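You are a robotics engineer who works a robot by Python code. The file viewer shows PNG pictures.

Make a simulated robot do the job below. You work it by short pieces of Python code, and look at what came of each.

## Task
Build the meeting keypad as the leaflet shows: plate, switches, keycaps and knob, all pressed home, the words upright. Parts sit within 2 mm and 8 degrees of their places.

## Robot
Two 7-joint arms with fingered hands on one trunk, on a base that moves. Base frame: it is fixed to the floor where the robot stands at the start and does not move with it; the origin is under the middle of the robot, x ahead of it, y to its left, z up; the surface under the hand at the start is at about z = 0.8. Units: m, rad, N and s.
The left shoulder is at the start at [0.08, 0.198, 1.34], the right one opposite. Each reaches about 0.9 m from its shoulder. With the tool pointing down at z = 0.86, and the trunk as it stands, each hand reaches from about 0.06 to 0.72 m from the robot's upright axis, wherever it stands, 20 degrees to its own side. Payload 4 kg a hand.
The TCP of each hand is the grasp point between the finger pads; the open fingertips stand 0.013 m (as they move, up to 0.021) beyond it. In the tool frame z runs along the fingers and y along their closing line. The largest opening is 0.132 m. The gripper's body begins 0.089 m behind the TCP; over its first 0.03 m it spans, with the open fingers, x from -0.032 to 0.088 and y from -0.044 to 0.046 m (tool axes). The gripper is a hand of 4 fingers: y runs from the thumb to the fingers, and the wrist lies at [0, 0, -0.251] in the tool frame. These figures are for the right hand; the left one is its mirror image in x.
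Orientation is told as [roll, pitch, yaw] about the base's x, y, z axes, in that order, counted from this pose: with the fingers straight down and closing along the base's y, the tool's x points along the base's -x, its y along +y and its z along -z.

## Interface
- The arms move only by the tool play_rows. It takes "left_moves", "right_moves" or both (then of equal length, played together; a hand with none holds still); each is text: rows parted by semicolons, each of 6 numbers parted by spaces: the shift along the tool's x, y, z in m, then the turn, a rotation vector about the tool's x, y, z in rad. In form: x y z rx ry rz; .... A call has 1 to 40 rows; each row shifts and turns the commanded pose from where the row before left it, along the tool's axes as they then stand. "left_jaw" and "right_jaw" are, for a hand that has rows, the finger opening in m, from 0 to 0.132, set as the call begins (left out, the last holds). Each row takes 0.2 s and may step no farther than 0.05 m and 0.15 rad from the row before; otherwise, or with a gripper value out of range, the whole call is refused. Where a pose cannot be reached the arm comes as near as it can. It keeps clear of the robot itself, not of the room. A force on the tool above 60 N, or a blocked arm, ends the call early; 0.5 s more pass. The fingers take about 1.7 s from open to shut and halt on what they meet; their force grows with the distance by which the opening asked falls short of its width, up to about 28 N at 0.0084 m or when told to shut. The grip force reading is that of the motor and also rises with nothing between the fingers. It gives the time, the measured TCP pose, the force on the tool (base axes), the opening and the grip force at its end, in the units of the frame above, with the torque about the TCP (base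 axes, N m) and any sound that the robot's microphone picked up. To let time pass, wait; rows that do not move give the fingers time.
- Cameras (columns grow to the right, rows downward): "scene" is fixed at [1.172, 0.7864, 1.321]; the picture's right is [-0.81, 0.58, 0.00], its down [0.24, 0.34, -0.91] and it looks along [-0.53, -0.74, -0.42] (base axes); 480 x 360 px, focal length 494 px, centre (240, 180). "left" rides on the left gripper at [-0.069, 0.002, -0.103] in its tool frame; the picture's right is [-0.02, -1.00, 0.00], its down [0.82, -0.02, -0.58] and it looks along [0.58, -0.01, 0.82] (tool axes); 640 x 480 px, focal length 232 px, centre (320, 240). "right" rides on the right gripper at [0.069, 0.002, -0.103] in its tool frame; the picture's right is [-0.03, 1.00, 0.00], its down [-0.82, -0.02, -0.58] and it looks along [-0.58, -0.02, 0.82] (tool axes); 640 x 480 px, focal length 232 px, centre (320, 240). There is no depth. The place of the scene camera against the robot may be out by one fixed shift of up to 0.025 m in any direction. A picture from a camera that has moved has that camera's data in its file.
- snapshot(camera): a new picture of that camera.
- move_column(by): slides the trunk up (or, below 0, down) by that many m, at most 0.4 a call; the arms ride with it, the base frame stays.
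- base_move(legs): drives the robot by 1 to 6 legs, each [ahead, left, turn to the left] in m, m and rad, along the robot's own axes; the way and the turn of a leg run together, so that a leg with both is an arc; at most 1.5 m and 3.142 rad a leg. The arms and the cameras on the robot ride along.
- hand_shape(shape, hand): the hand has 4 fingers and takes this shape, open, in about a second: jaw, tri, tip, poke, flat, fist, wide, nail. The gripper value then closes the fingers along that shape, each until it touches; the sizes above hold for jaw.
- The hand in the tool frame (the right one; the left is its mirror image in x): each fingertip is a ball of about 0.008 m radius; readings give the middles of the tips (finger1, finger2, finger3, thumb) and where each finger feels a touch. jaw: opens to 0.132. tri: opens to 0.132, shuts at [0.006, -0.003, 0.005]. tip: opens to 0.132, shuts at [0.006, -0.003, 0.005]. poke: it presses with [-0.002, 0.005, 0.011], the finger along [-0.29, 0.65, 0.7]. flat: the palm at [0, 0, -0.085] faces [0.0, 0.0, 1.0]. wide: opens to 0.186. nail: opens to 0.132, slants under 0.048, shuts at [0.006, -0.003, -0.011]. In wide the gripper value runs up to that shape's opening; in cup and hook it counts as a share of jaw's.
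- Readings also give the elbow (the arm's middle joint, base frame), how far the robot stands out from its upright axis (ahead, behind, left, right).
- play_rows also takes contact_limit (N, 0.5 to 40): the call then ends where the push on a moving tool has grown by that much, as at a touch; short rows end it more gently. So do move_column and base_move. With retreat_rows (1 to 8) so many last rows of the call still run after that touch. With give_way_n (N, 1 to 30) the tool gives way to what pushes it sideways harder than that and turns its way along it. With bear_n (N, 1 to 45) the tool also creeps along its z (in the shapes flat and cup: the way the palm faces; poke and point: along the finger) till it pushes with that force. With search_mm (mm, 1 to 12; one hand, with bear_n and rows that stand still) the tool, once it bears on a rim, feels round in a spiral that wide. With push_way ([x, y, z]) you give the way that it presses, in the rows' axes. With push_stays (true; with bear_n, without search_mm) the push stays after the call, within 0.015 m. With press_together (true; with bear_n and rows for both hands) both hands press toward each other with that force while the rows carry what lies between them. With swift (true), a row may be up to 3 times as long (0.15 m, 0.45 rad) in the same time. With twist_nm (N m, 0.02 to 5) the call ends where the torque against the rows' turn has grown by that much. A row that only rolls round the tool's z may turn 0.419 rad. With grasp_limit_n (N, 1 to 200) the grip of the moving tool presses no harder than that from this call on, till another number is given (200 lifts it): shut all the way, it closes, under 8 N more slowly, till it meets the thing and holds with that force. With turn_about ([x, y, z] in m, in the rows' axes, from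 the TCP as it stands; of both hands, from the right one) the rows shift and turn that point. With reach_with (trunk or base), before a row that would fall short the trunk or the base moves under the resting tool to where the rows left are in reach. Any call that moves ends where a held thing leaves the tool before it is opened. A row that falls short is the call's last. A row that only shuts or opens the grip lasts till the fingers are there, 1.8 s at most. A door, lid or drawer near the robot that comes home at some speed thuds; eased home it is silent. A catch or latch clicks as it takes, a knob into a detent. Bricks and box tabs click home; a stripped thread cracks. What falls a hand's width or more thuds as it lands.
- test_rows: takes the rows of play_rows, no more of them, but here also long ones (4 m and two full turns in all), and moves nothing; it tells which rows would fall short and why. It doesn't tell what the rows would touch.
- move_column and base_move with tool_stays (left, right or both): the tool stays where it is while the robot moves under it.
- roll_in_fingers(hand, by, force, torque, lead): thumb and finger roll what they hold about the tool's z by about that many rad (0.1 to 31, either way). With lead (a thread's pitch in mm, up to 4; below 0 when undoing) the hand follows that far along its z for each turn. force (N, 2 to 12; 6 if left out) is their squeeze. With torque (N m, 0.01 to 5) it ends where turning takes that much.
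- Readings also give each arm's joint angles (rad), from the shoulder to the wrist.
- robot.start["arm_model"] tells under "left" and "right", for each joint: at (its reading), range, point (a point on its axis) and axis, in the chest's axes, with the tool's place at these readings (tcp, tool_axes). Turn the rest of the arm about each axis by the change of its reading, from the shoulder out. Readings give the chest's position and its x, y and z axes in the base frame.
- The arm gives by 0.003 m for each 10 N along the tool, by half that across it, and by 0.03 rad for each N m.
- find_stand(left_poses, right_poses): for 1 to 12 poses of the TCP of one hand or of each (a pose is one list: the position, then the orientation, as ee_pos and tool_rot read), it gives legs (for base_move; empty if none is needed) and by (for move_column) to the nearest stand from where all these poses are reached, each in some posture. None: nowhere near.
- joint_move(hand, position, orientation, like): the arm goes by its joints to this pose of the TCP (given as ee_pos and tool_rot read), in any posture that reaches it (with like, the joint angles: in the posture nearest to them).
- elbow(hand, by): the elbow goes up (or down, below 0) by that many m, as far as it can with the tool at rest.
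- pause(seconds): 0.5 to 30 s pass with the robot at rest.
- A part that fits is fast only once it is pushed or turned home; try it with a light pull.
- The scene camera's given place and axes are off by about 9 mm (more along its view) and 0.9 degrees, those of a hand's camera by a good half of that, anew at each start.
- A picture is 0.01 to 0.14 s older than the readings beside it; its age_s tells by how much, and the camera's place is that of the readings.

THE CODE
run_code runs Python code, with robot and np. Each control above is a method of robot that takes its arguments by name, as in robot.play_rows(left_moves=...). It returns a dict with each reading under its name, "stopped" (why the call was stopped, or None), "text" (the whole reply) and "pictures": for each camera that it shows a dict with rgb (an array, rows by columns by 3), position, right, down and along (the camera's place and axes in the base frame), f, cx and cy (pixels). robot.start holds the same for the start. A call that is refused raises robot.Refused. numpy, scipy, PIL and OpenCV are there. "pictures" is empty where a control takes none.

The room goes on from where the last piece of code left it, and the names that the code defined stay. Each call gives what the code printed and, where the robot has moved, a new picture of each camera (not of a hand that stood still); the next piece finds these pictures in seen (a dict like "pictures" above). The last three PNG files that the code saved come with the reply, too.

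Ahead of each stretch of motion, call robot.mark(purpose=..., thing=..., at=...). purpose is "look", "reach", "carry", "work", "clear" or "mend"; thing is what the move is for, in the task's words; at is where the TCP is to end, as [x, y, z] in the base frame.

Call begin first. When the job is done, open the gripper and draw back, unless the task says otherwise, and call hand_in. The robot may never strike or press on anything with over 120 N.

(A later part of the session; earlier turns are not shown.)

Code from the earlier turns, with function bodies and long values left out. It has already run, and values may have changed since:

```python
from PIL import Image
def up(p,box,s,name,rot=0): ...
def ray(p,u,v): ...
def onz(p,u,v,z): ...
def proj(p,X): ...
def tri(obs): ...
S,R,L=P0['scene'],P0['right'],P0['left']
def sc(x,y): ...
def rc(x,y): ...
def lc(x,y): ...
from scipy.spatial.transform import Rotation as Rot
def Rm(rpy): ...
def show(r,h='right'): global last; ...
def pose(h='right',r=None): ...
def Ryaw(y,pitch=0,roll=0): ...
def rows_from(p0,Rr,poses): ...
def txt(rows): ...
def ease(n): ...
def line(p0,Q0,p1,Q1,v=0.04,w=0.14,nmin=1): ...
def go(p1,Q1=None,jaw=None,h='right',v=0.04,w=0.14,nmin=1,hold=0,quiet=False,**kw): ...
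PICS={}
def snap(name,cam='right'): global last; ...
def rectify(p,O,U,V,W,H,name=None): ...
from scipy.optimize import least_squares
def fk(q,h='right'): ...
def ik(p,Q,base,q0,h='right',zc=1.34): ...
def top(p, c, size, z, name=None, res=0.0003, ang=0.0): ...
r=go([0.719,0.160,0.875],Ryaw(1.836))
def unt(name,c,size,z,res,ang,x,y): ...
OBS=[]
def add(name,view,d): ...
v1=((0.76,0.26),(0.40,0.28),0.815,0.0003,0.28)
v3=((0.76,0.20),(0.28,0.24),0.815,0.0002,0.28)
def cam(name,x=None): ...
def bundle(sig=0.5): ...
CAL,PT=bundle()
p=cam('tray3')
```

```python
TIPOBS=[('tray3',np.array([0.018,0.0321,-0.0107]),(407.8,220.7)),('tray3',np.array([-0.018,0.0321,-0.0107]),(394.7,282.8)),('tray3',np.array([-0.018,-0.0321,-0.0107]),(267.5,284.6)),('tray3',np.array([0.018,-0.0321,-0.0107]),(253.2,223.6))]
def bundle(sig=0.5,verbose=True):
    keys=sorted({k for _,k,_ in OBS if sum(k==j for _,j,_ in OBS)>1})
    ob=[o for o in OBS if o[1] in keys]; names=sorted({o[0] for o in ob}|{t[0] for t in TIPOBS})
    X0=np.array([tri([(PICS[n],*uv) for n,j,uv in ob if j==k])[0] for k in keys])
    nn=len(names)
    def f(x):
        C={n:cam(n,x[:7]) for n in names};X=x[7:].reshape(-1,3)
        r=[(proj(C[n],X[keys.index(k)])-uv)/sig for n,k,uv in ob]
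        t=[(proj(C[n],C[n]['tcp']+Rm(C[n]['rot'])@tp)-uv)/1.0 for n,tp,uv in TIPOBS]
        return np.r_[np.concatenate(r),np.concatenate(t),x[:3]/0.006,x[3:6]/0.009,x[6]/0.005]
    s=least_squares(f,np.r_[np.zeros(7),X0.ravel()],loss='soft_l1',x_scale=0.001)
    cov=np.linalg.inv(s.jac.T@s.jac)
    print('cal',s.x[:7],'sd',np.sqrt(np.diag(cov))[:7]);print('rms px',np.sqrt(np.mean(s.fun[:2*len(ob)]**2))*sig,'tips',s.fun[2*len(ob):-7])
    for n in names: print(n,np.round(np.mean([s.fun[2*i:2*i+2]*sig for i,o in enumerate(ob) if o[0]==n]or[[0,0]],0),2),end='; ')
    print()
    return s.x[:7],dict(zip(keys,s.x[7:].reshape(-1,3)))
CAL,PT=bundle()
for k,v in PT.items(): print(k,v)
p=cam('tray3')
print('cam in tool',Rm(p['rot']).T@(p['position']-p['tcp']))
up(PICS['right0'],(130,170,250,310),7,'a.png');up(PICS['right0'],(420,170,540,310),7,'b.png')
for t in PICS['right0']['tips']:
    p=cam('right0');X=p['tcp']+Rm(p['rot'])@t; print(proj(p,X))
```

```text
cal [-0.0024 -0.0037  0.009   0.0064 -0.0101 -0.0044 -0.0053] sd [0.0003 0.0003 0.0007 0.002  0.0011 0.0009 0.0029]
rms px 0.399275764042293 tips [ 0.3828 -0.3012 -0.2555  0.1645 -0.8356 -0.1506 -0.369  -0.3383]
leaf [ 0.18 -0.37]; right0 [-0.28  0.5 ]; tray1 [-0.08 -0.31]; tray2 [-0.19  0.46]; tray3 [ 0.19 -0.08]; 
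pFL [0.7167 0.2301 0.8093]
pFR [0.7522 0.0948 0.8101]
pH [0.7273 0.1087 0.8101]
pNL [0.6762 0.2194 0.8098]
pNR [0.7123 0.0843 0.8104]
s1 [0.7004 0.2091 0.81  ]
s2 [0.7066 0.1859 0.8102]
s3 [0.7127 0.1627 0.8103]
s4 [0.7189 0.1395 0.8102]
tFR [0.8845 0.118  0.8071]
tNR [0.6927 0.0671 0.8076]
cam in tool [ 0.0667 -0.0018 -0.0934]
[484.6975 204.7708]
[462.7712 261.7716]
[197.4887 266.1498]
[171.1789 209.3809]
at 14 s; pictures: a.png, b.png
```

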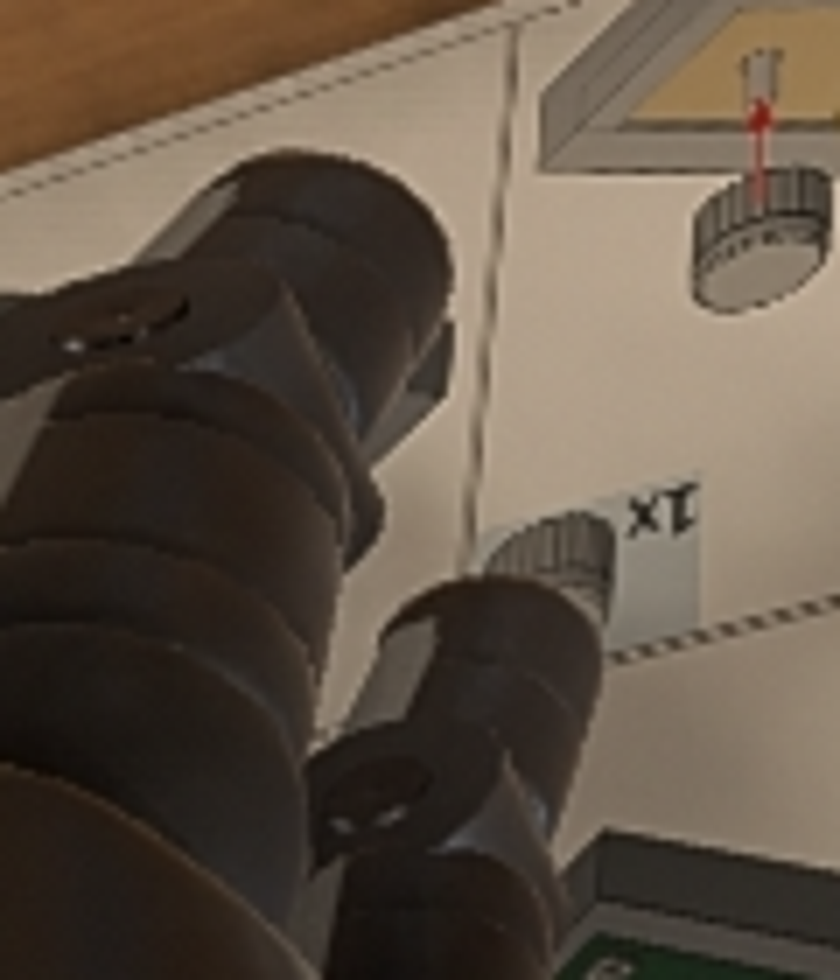

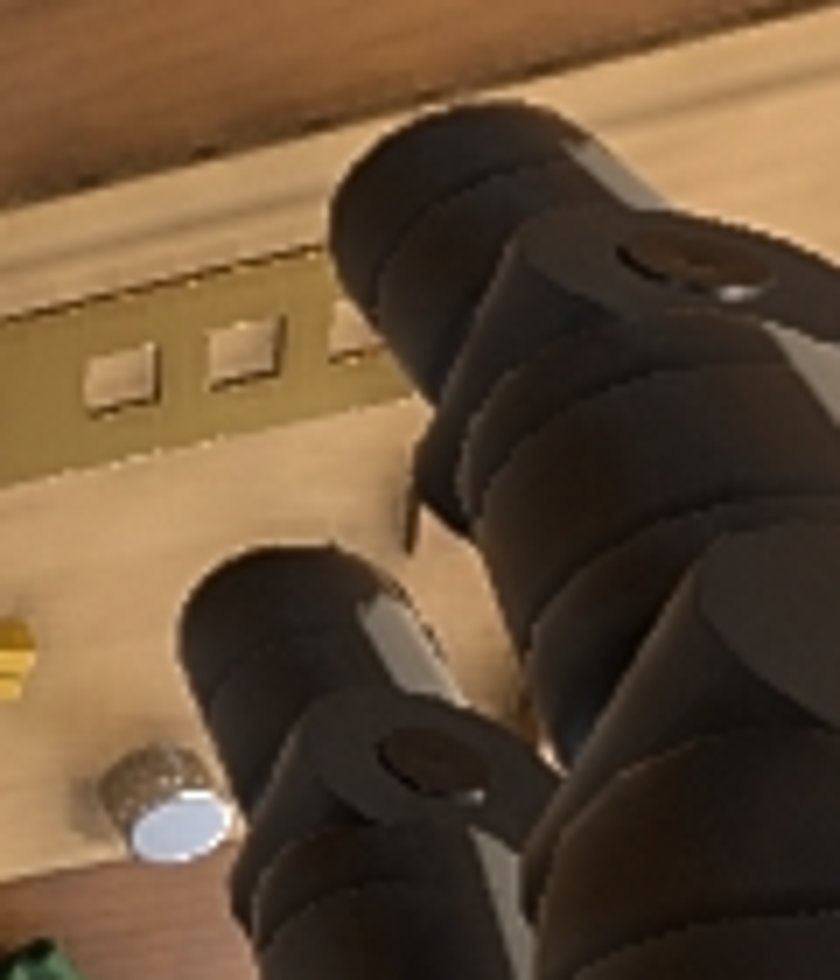

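```python
def tooltri(p,u,v,x):
    o,d=ray(p,u,v);Q=Rm(p['rot']);o=Q.T@(o-p['tcp']);d=Q.T@d
    return o+d*(x-o[0])/d[0]
p=cam('tray3')
for uv in [(191,215),(170,221),(213,211),(470,213),(100,277),(590,272)]: print(uv,tooltri(p,*uv,0.027),tooltri(p,*uv,0.029))
for uv in [(220,288),(444,285)]: print(uv,tooltri(p,*uv,-0.009),tooltri(p,*uv,-0.007))
vc=((0.54,0.10),(0.20,0.12),0.822,0.00015,0.385)
ims=[top(cam(n),vc[0],vc[1],vc[2],None,vc[3],vc[4]) for n in ['right0','leaf','tray1','tray3']]
Image.fromarray(np.vstack(ims[:2])).save('a.png');Image.fromarray(np.vstack(ims[2:])).save('b.png')
top(cam('tray2'),(0.76,0.20),(0.28,0.24),0.808,'c.png',0.0002,0.261);
```

```text
(191, 215) [ 0.027  -0.0511 -0.0192] [ 0.029  -0.0486 -0.0229]
(170, 221) [ 0.027  -0.0566 -0.0233] [ 0.029  -0.0538 -0.0269]
(213, 211) [ 0.027  -0.044  -0.0164] [ 0.029  -0.0419 -0.0202]
(470, 213) [ 0.027   0.0484 -0.0217] [ 0.029   0.0458 -0.0253]
(100, 277) [ 0.027  -0.0592 -0.0513] [ 0.029  -0.0563 -0.0534]
(590, 272) [ 0.027   0.0612 -0.0517] [ 0.029   0.0581 -0.0538]
(220, 288) [-0.009  -0.0496 -0.0213] [-0.007  -0.0483 -0.0232]
(444, 285) [-0.009   0.0497 -0.0211] [-0.007   0.0483 -0.023 ]
at 14 s; pictures: a.png, b.png, c.png
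```

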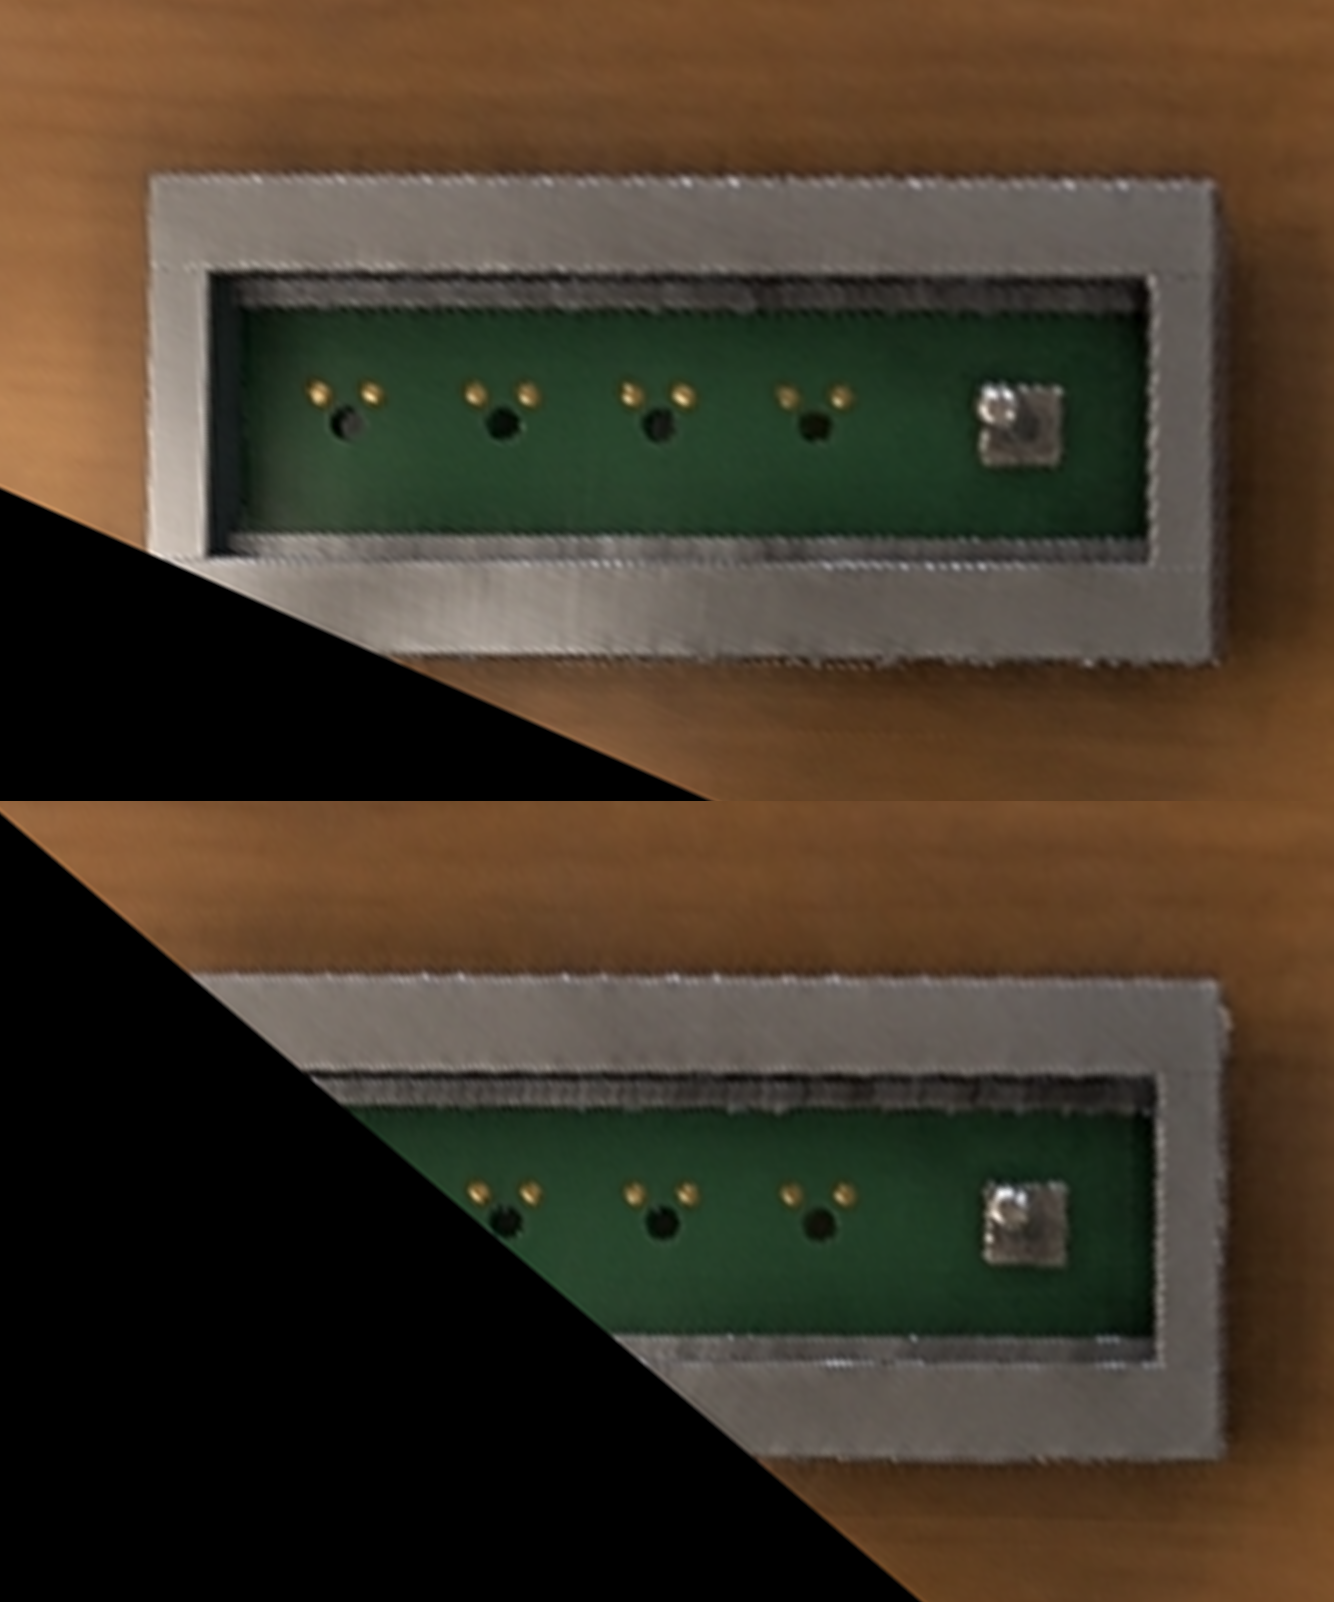

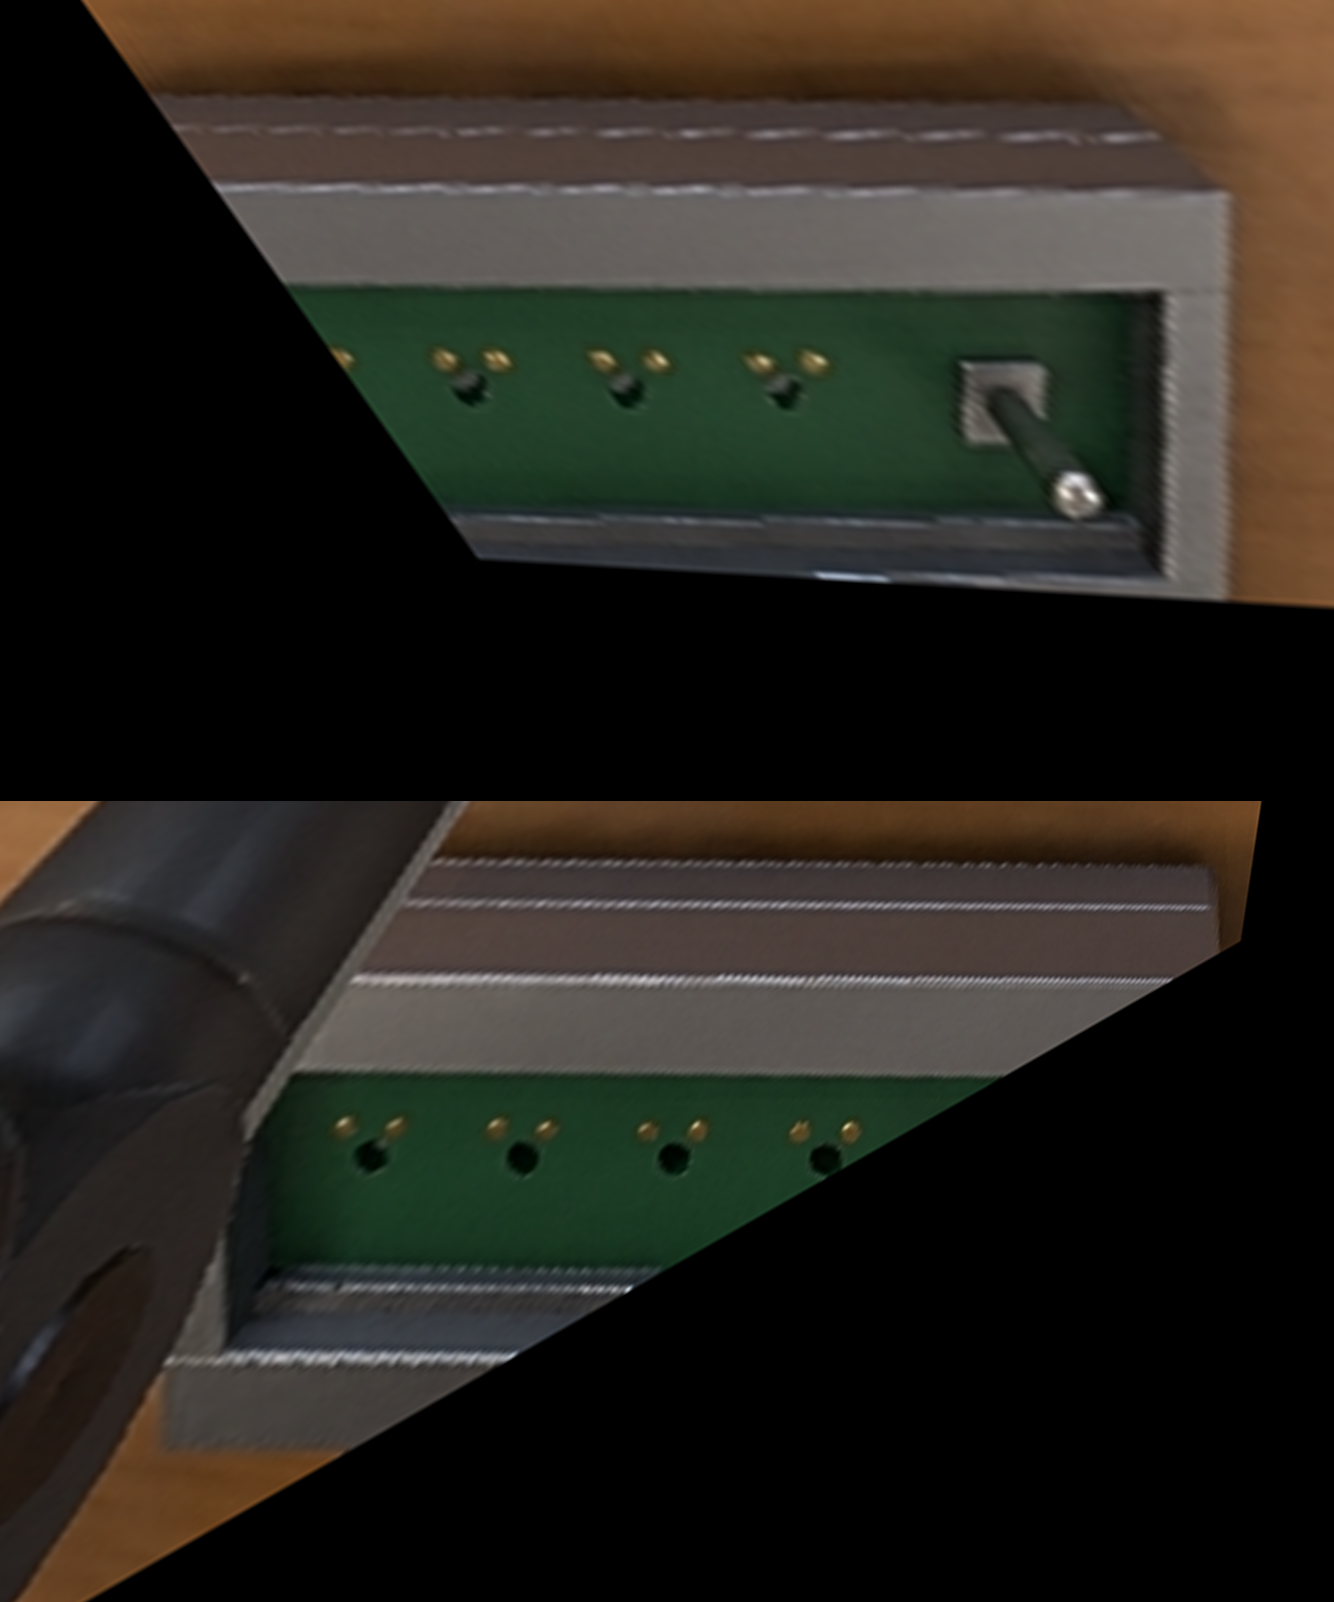

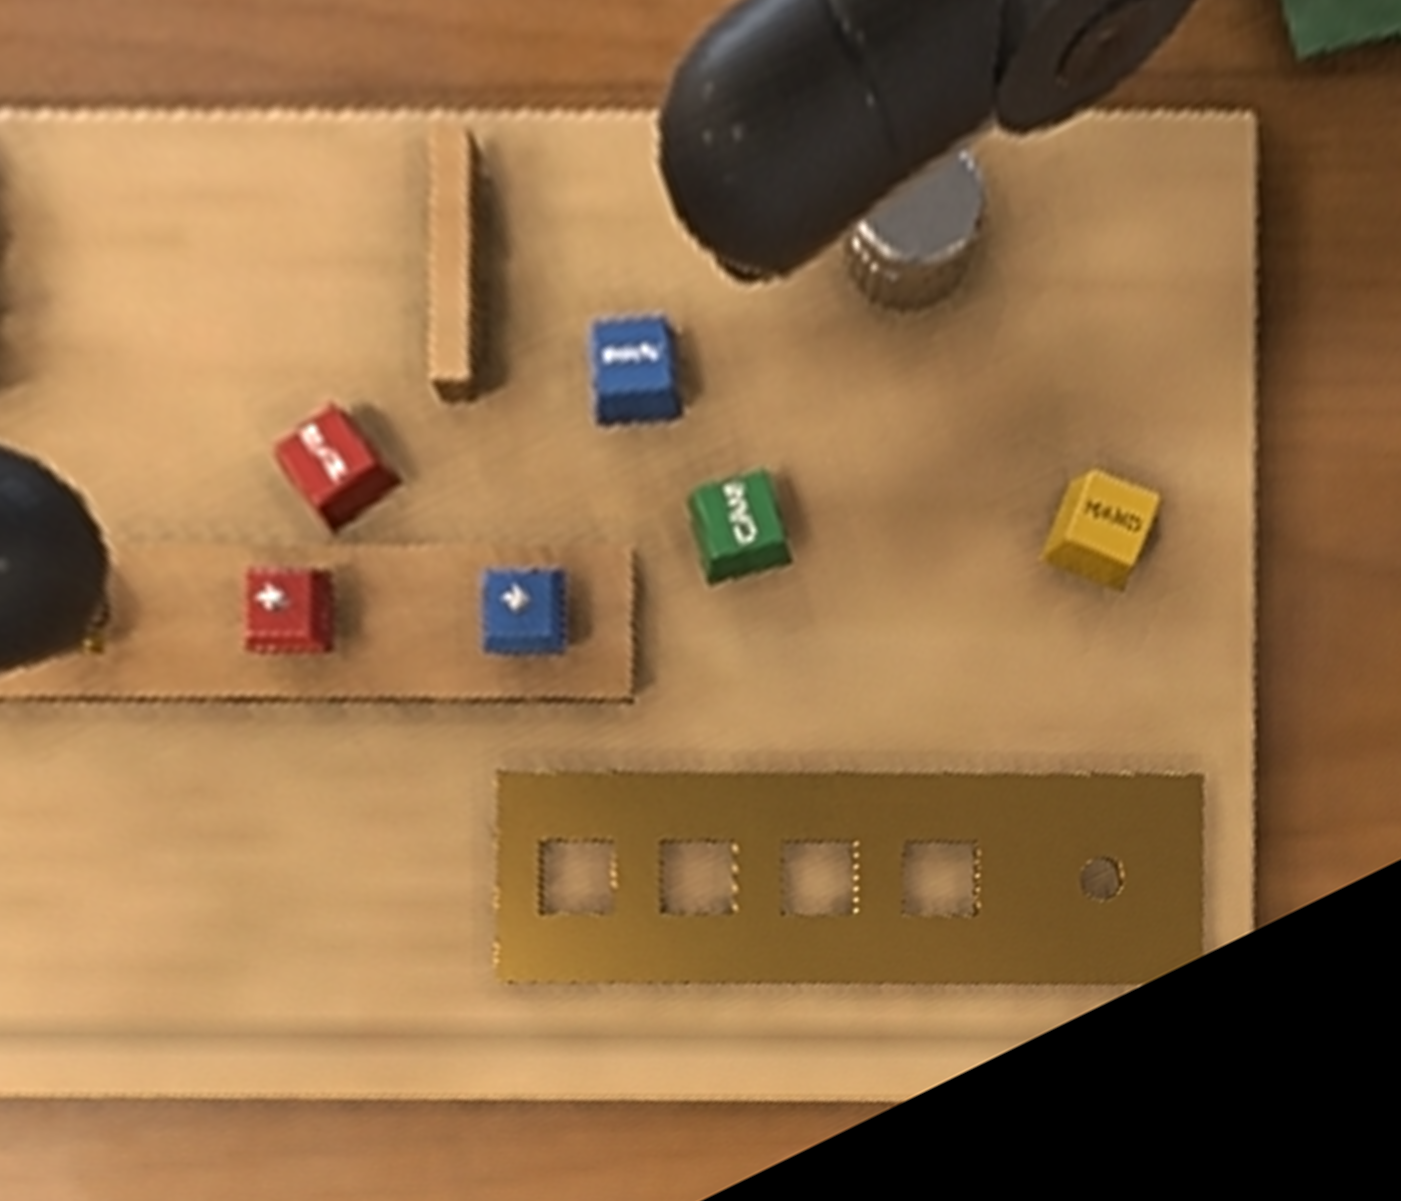

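```python
pc=np.mean([PT[k] for k in['pFL','pFR','pNL','pNR']],0);print(pc)
robot.mark(purpose='reach',thing='plate',at=[pc[0],pc[1],0.806])
r=go([pc[0],pc[1],0.820],Ryaw(1.832),v=0.02,nmin=4)
snap('pl1');p=cam('pl1')
def toolview(p,zt,name=None,xr=(-0.09,0.09),yr=(-0.05,0.05),res=0.00015):
    # plane z=zt in the tool frame; picture right = tool +x, picture up = tool -y
    Q=Rm(p['rot']);O=p['tcp']+Q@np.array([xr[0],yr[0],zt])
    return rectify(p,O,Q[:,0]*(xr[1]-xr[0]),Q[:,1]*(yr[1]-yr[0]),int(round((xr[1]-xr[0])/res))+1,int(round((yr[1]-yr[0])/res))+1,name)
toolview(p,p['tcp'][2]-0.810,'a.png');
```

```text
[0.7144 0.1572 0.8099]
{'stopped': None, 'time': 14.8, 'right_ee_pos': [0.7151, 0.1576, 0.8188], 'right_tool_rot': [0.002, 0.001, 1.836], 'right_force': [-0.1, 0.3, -0.2], 'right_wrist_torque': [0.0, 0.01, 0.0], 'right_width': 0.0481, 'right_finger_force': 0.0, 'right_shape': 'nail', 'right_fingertips': [[0.0179, 0.0318, -0.0106], [-0.0182, 0.0325, -0.0108], [-0.0176, -0.0326, -0.0108], [0.0182, -0.0322, -0.0104]], 'right_joint angles': [0.066, -0.276, 1.033, 0.885, 2.471, 2.014, -0.737], 'right_elbow': [0.4102, 0.0968, 1.0874]}
{"right joints allow a turn about the tool's z of": [3.84, -2.269], 'robot x, y, heading': [0.1872, 0.2447, 0.267], 'chest position': [0.1913, 0.2481, 1.3455]}
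at 15 s; pictures: scene, right, a.png
```

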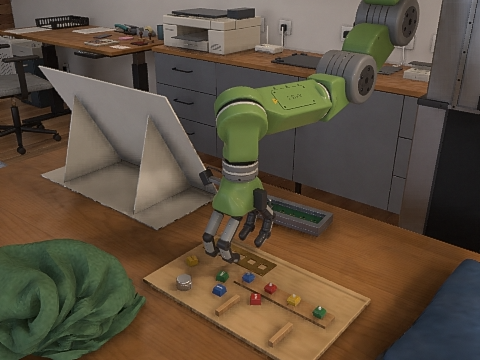

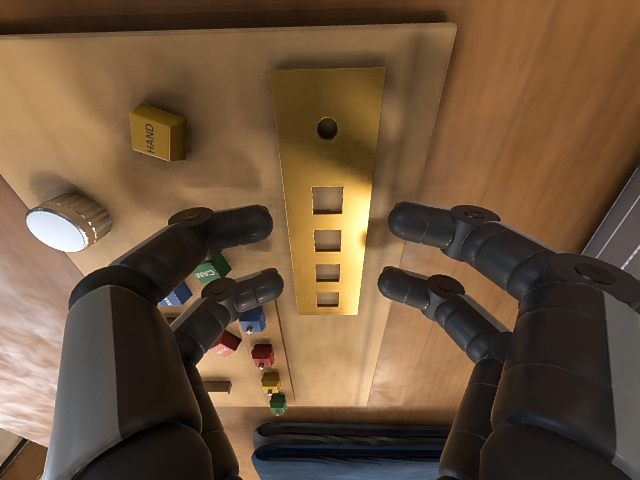

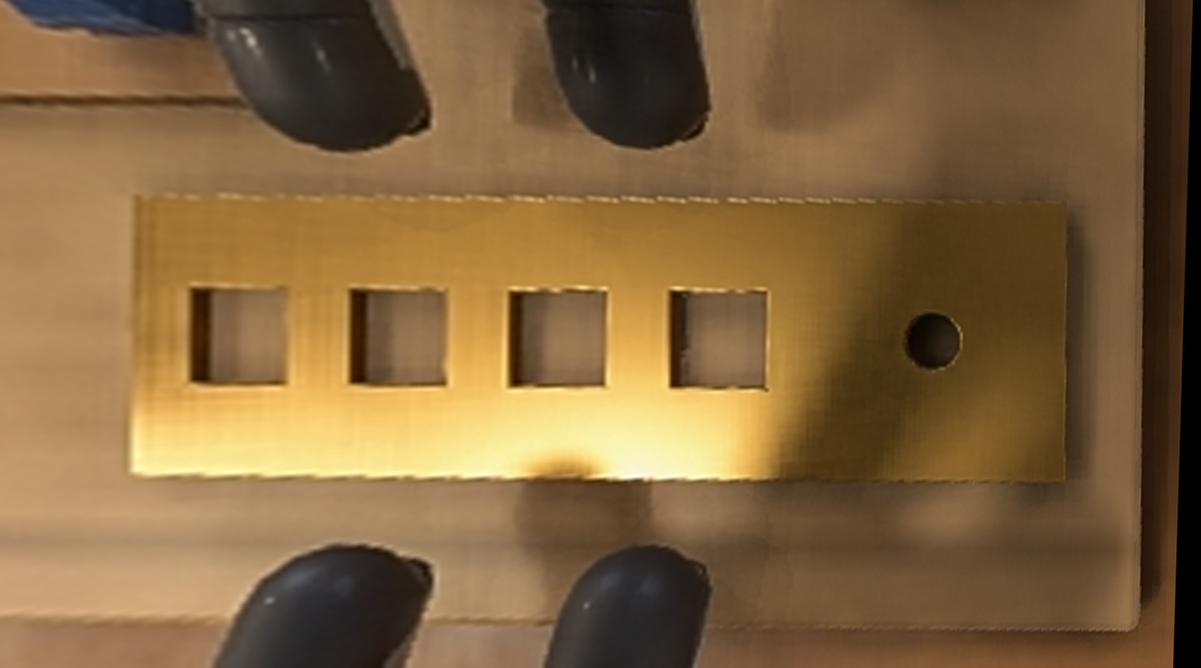

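```python
def rows(rs,jaw=None,h='right',**kw):
    rs=[np.r_[r,np.zeros(6-len(r))] for r in rs]
    a={h+'_moves':txt(rs)}
    if jaw is not None: a[h+'_jaw']=jaw
    r=robot.play_rows(**a,**kw); show(r,h); return r
Z=[0,0,0]
r=rows([[0,0,0.005,0,0,0.003],[0,0,0.004],Z,Z],bear_n=3)
print(r['text'][:300])
snap('pl2');p=cam('pl2')
toolview(p,p['tcp'][2]-0.810,'a.png');
```

```text
{'stopped': None, 'time': 16.0, 'right_ee_pos': [0.7148, 0.1575, 0.8062], 'right_tool_rot': [0.003, 0.002, 1.827], 'right_force': [0.0, 0.8, 1.3], 'right_mean force': [-0.24, 0.1, -0.19], 'right_wrist_torque': [-0.02, 0.03, 0.01], 'right_width': 0.0481, 'right_finger_force': 0.1, 'right_shape': 'nail', 'right_fingertips': [[0.0179, 0.0318, -0.0106], [-0.0182, 0.0325, -0.0108], [-0.0176, -0.0326, -0.0108], [0.0182, -0.0322, -0.0104]], 'right_touch': [None, [-0.0188, 0.0276, -0.0018], [-0.0189, -0.0276, -0.0022], None], 'right_joint angles': [0.065, -0.257, 0.99, 0.876, 2.496, 1.967, -0.702], 'right_elbow': [0.412, 0.0963, 1.0814]}
{"right joints allow a turn about the tool's z of": [3.84, -2.443], 'robot x, y, heading': [0.1872, 0.2447, 0.267], 'chest position': [0.1911, 0.2481, 1.3455]}
time: 16.0
left_ee_pos: [0.5114, 0.6671, 1.009]
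left_tool_rot: [-0.001, 0.001, 0.265]
left_force: [0.2, -0.2, 0.5]
left_mean force: [0.49, 0.34, -0.4]
left_wrist_torque: [0.0, -0.02, -0.01]
left_width: 0.1317
left_finger_force: 0.0
left_shape: jaw
left_fingertips: [[-0.0181, 0.0741, 0.0056], [0.0175
at 16 s; pictures: scene, right, a.png
```

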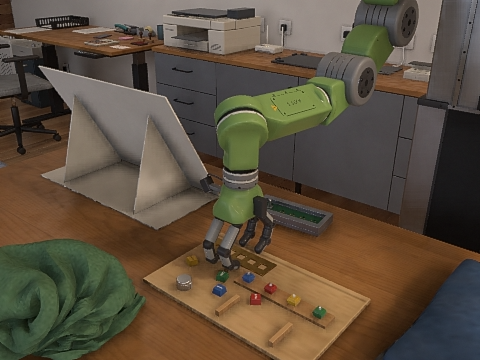

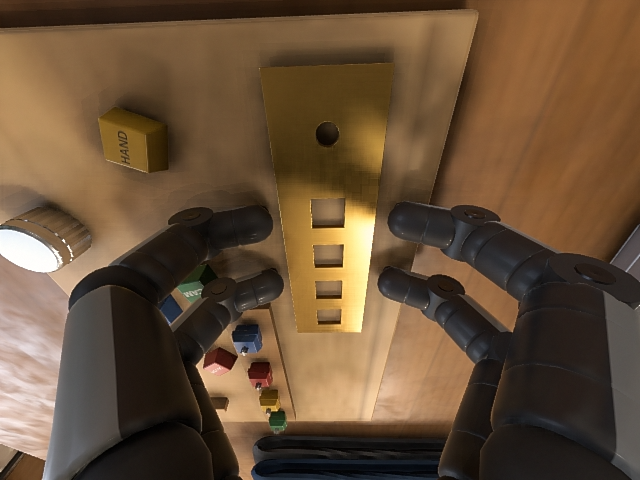

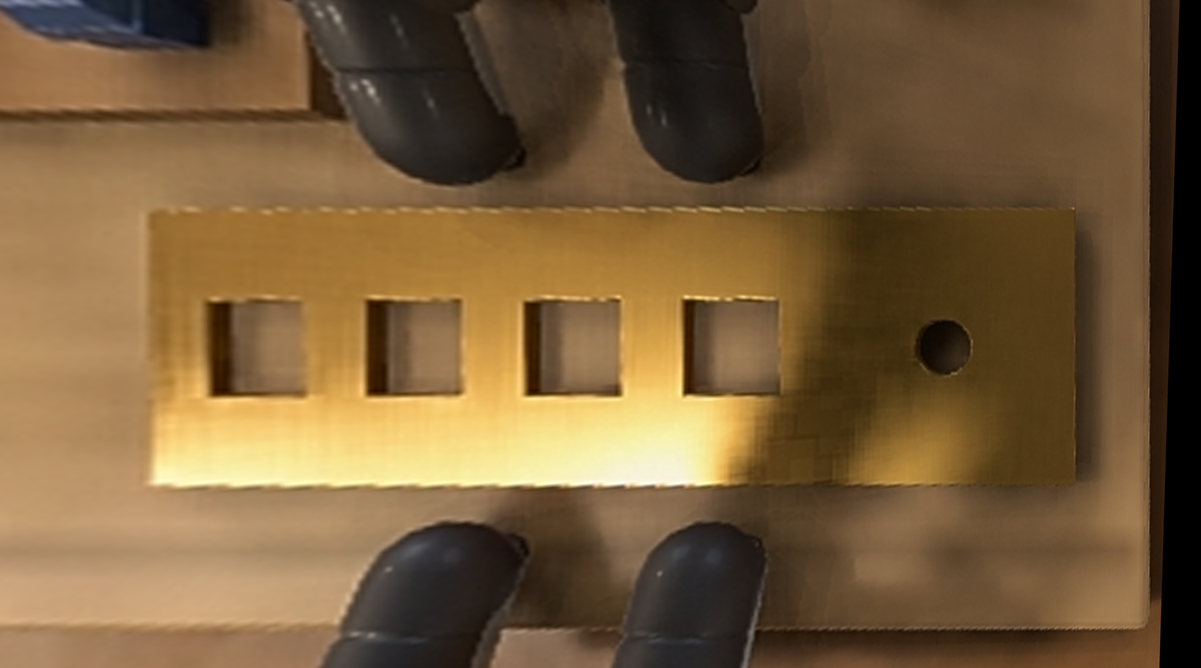

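```python
r=rows([Z]*4,jaw=0.0,bear_n=3,grasp_limit_n=5)
snap('pl3');p=cam('pl3')
toolview(p,-0.004,'a.png');
```

```text
{'stopped': None, 'time': 17.6, 'right_ee_pos': [0.7142, 0.1567, 0.8065], 'right_tool_rot': [0.003, 0.002, 1.827], 'right_force': [-0.7, -0.5, 2.9], 'right_mean force': [-0.69, -0.29, 2.67], 'right_wrist_torque': [0.01, 0.06, 0.02], 'right_width': 0.0352, 'right_finger_force': 4.6, 'right_shape': 'nail', 'right_fingertips': [[0.0187, 0.0254, -0.0112], [-0.018, 0.0253, -0.0106], [-0.0178, -0.026, -0.0111], [0.0177, -0.0267, -0.0115]], 'right_touch': [[0.0179, 0.0195, -0.0036], [-0.0188, 0.0192, -0.0047], [-0.0181, -0.0214, -0.0047], [0.0205, -0.0225, -0.0034]], 'right_joint angles': [0.066, -0.255, 0.991, 0.876, 2.494, 1.969, -0.703], 'right_elbow': [0.412, 0.0963, 1.0814]}
{"right joints allow a turn about the tool's z of": [3.84, -2.443], 'robot x, y, heading': [0.1872, 0.2447, 0.267], 'chest position': [0.1907, 0.2467, 1.3448]}
at 18 s; pictures: scene, right, a.png
```

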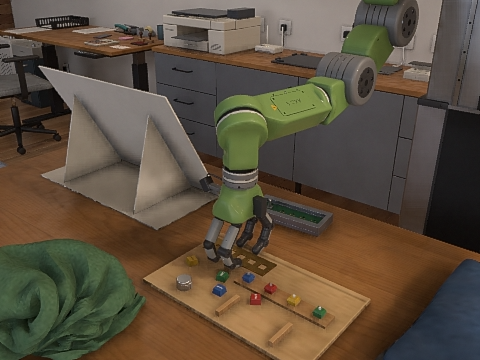

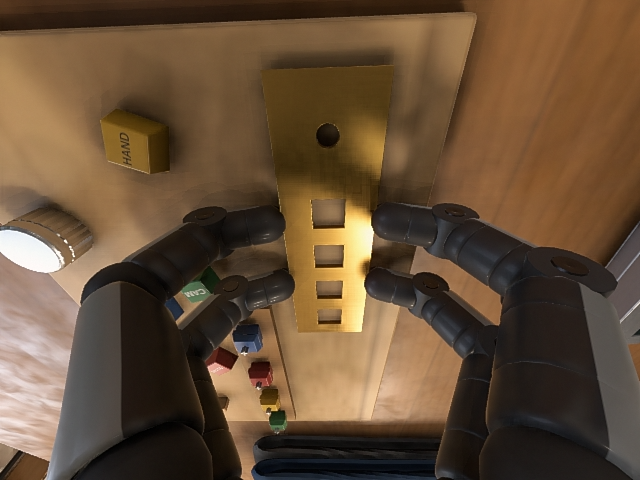

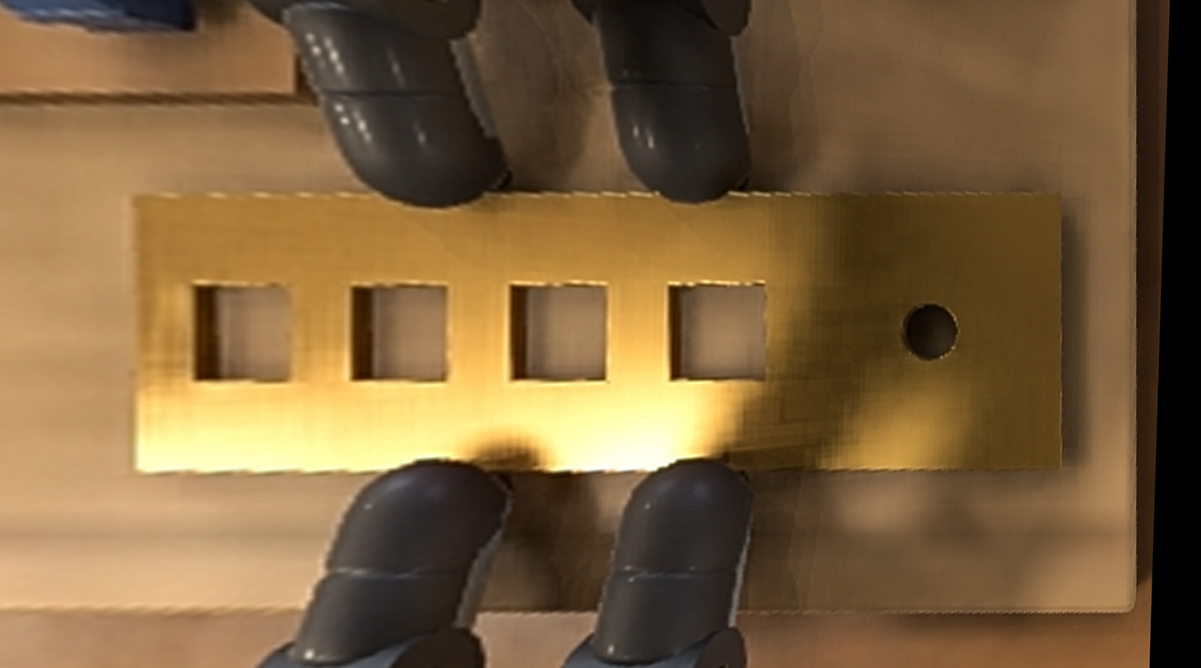

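```python
def untc(name,c,size,z,res,ang,x,y):
    f=np.array([np.cos(ang),np.sin(ang),0]);rt=np.array([np.sin(ang),-np.cos(ang),0])
    W,H=size
    X=np.array([c[0],c[1],z])-rt*W/2+f*H/2+rt*x*res-f*y*res
    return proj(cam(name),X)
def addc(name,view,d):
    for k,(x,y) in d.items(): OBS.append((name,k,untc(name,*view,x,y)))
addc('right0',vc,dict(oFL=(150,175),oFR=(1214,181),oNR=(1213,661),iFL=(209,270),iFR=(1149,276),iNR=(1148,563),iNL=(206,556),h1=(347,423),h2=(503,424),h3=(659,426),h4=(815,427),sh=(997,404)))
addc('leaf',vc,dict(oFR=(1221,181),oNR=(1222,659),iFR=(1156,275),iNR=(1156,563),h2=(506,421),h3=(662,422),h4=(819,423),sh=(1011,407)))
addc('tray1',vc,dict(oFR=(1230,193),iFR=(1168,292),iNR=(1166,579),h2=(470,388),h3=(627,391),h4=(785,393),sh=(1078,496)))
addc('tray3',vc,dict(h1=(371,356),h2=(522,358),h3=(674,358),h4=(826,360),iNL=(226,554)))
CAL,PT=bundle()
for k,v in PT.items(): print(k,v)
robot.mark(purpose='carry',thing='plate',at=[0.539,0.099,0.845])
r=rows([[0,0,-0.004]]+[[0,0,-0.008]]*4)
snap('pl4');p=cam('pl4')
toolview(p,-0.004,'a.png');
```

```text
cal [-0.0034 -0.0039  0.0088  0.0048 -0.0073 -0.0029 -0.0028] sd [0.0003 0.0003 0.0008 0.0019 0.0008 0.0007 0.0026]
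rms px 0.44867814967822334 tips [ 1.9585 -0.3001  1.025   0.0314  0.4708 -0.0294  1.2464 -0.1502]
leaf [ 0.25 -0.46]; right0 [-0.49  0.28]; tray1 [-0.07 -0.25]; tray2 [-0.22  0.59]; tray3 [0.13 0.1 ]; 
h1 [0.5186 0.1467 0.815 ]
h2 [0.5278 0.1241 0.8152]
h3 [0.5365 0.1019 0.815 ]
h4 [0.5454 0.0795 0.8151]
iFR [0.585  0.0389 0.8233]
iNL [0.4927 0.1541 0.8227]
iNR [0.5452 0.0228 0.8229]
oFR [0.6018 0.0353 0.8227]
oNR [0.5356 0.0071 0.8394]
pFL [0.7172 0.2301 0.8096]
pFR [0.7527 0.0951 0.81  ]
pH [0.7278 0.1089 0.8102]
pNL [0.6767 0.2194 0.8101]
pNR [0.7127 0.0845 0.8103]
s1 [0.7009 0.2091 0.8103]
s2 [0.707  0.1859 0.8104]
s3 [0.7132 0.1628 0.8105]
s4 [0.7194 0.1396 0.8103]
sh [0.5578 0.0497 0.8336]
tFR [0.8846 0.1182 0.8068]
tNR [0.6931 0.0673 0.8072]
{'stopped': None, 'time': 19.1, 'right_ee_pos': [0.7137, 0.1583, 0.8405], 'right_tool_rot': [0.003, 0.002, 1.827], 'right_force': [-0.2, 0.5, -1.1], 'right_wrist_torque': [-0.03, 0.01, -0.03], 'right_width': 0.0351, 'right_finger_force': 4.8, 'right_shape': 'nail', 'right_fingertips': [[0.0187, 0.0254, -0.0112], [-0.018, 0.0253, -0.0106], [-0.0178, -0.026, -0.0111], [0.0177, -0.0267, -0.0115]], 'right_touch': [[0.0165, 0.0194, -0.0024], [-0.0191, 0.0203, -0.0034], [-0.0174, -0.0219, -0.0033], [0.0192, -0.0214, -0.0035]], 'right_joint angles': [0.063, -0.3, 1.089, 0.902, 2.429, 2.087, -0.764], 'right_elbow': [0.4119, 0.0941, 1.0946]}
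{"right joints allow a turn about the tool's z of": [3.84, -2.269], 'robot x, y, heading': [0.1872, 0.2447, 0.267], 'chest position': [0.1914, 0.2481, 1.3446]}
at 19 s; pictures: scene, right, a.png
```

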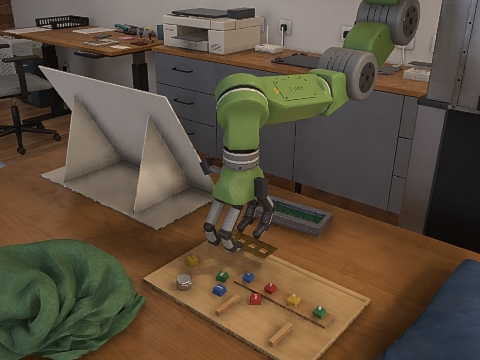

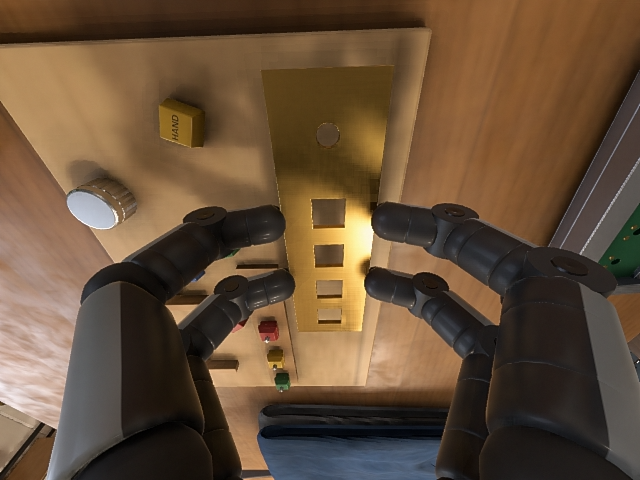

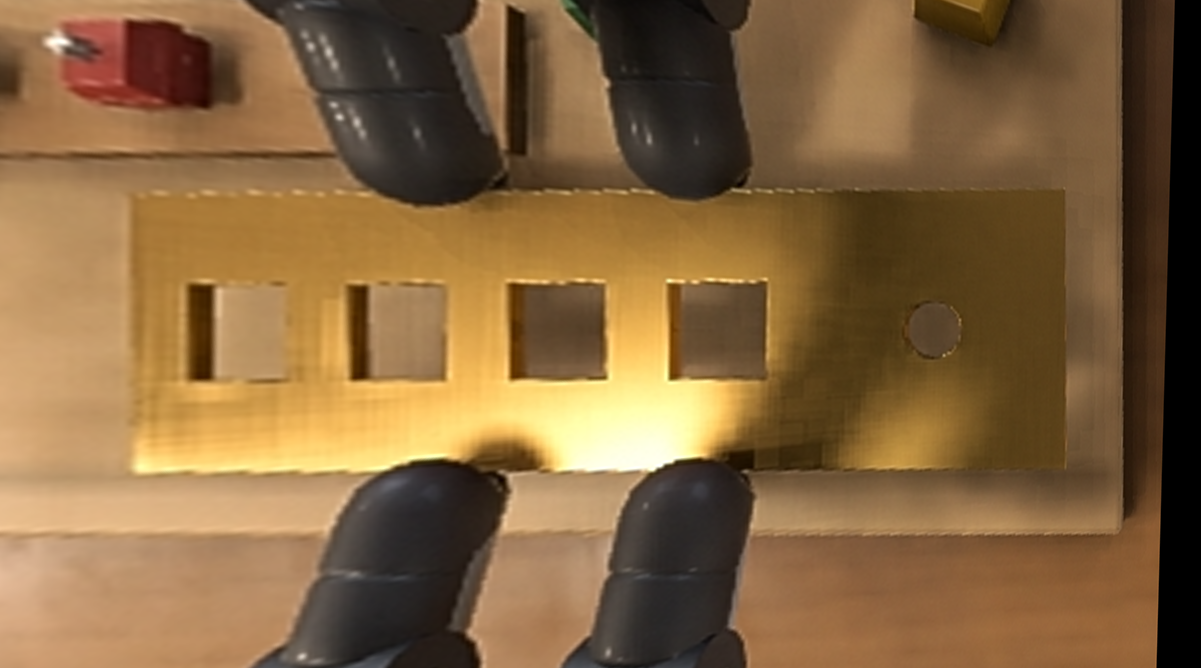

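```python
def path(wps,h='right',v=0.04,w=0.14,nmin=2):
    # smooth path through waypoints [(p,Q),...] from the measured pose; corners rounded
    p0,Q0=pose(h); P=[p0]+[np.array(a,float) for a,_ in wps]; Qs=[Q0]
    for _,q in wps: Qs.append(Qs[-1] if q is None else q)
    seg=[max(np.linalg.norm(P[i+1]-P[i])/v,np.linalg.norm(Rot.from_matrix(Qs[i].T@Qs[i+1]).as_rotvec())/w,0.8) for i in range(len(P)-1)]
    T=np.r_[0,np.cumsum(seg)];n=max(nmin,int(np.ceil(T[-1]*1.38)))
    def at(t):
        t=min(max(t,0),T[-1]);i=min(np.searchsorted(T,t,side='right')-1,len(seg)-1);s=(t-T[i])/seg[i]
        return P[i]+(P[i+1]-P[i])*s,Qs[i]@Rot.from_rotvec(Rot.from_matrix(Qs[i].T@Qs[i+1]).as_rotvec()*s).as_matrix()
    out=[]
    for s in ease(n):
        t=s*T[-1];d=min(0.4,t,T[-1]-t)
        out.append((np.mean([at(t+k*d)[0] for k in(-1,-.5,0,.5,1)],0),at(t)[1]))
    return rows_from(p0,Q0,out)
def gopath(wps,jaw=None,h='right',v=0.04,w=0.14,nmin=2,hold=0,**kw):
    return rows(path(wps,h,v,w,nmin)+[np.zeros(6)]*hold,jaw,h,**kw)
r=gopath([([0.66,0.14,0.856],Ryaw(1.87)),([0.58,0.11,0.856],Ryaw(1.925)),([0.5389,0.0965,0.843],Ryaw(1.947))],v=0.03)
snap('pl5');p=cam('pl5')
toolview(p,-0.004,'a.png');toolview(p,p['tcp'][2]-0.823,'b.png');
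```

```text
{'stopped': "stopped in row 7 (right hand): the arm was blocked (arm near the robot's body); the commanded pose is now the measured one", 'time': 21.7, 'right_ee_pos': [0.6095, 0.1189, 0.8554], 'right_tool_rot': [-0.014, 0.001, 1.908], 'right_force': [0.2, -0.1, -1.4], 'right_wrist_torque': [0.02, 0.03, -0.02], 'right_width': 0.0352, 'right_finger_force': 5.2, 'right_shape': 'nail', 'right_fingertips': [[0.0187, 0.0254, -0.0112], [-0.018, 0.0253, -0.0106], [-0.0178, -0.026, -0.0111], [0.0177, -0.0267, -0.0115]], 'right_touch': [[0.0171, 0.0201, -0.0032], [-0.0188, 0.0206, -0.0033], [-0.0176, -0.0212, -0.0032], [0.0198, -0.0219, -0.0039]], 'right_joint angles': [0.126, -0.82, 1.258, 1.297, 2.409, 2.131, -0.93], 'right_elbow': [0.2996, 0.0742, 1.0931]}
{"right joints allow a turn about the tool's z of": [4.189, -0.698], 'the right upper arm leant on something, up to 23 N': '', 'robot x, y, heading': [0.1872, 0.2447, 0.267], 'chest position': [0.191, 0.2473, 1.3446], 'stops so far': 1, 'stopped in row 7 (right hand)': "the arm was blocked (arm near the robot's body); the commanded pose is now the measured one"}
at 22 s; pictures: scene, right, a.png, b.png
```

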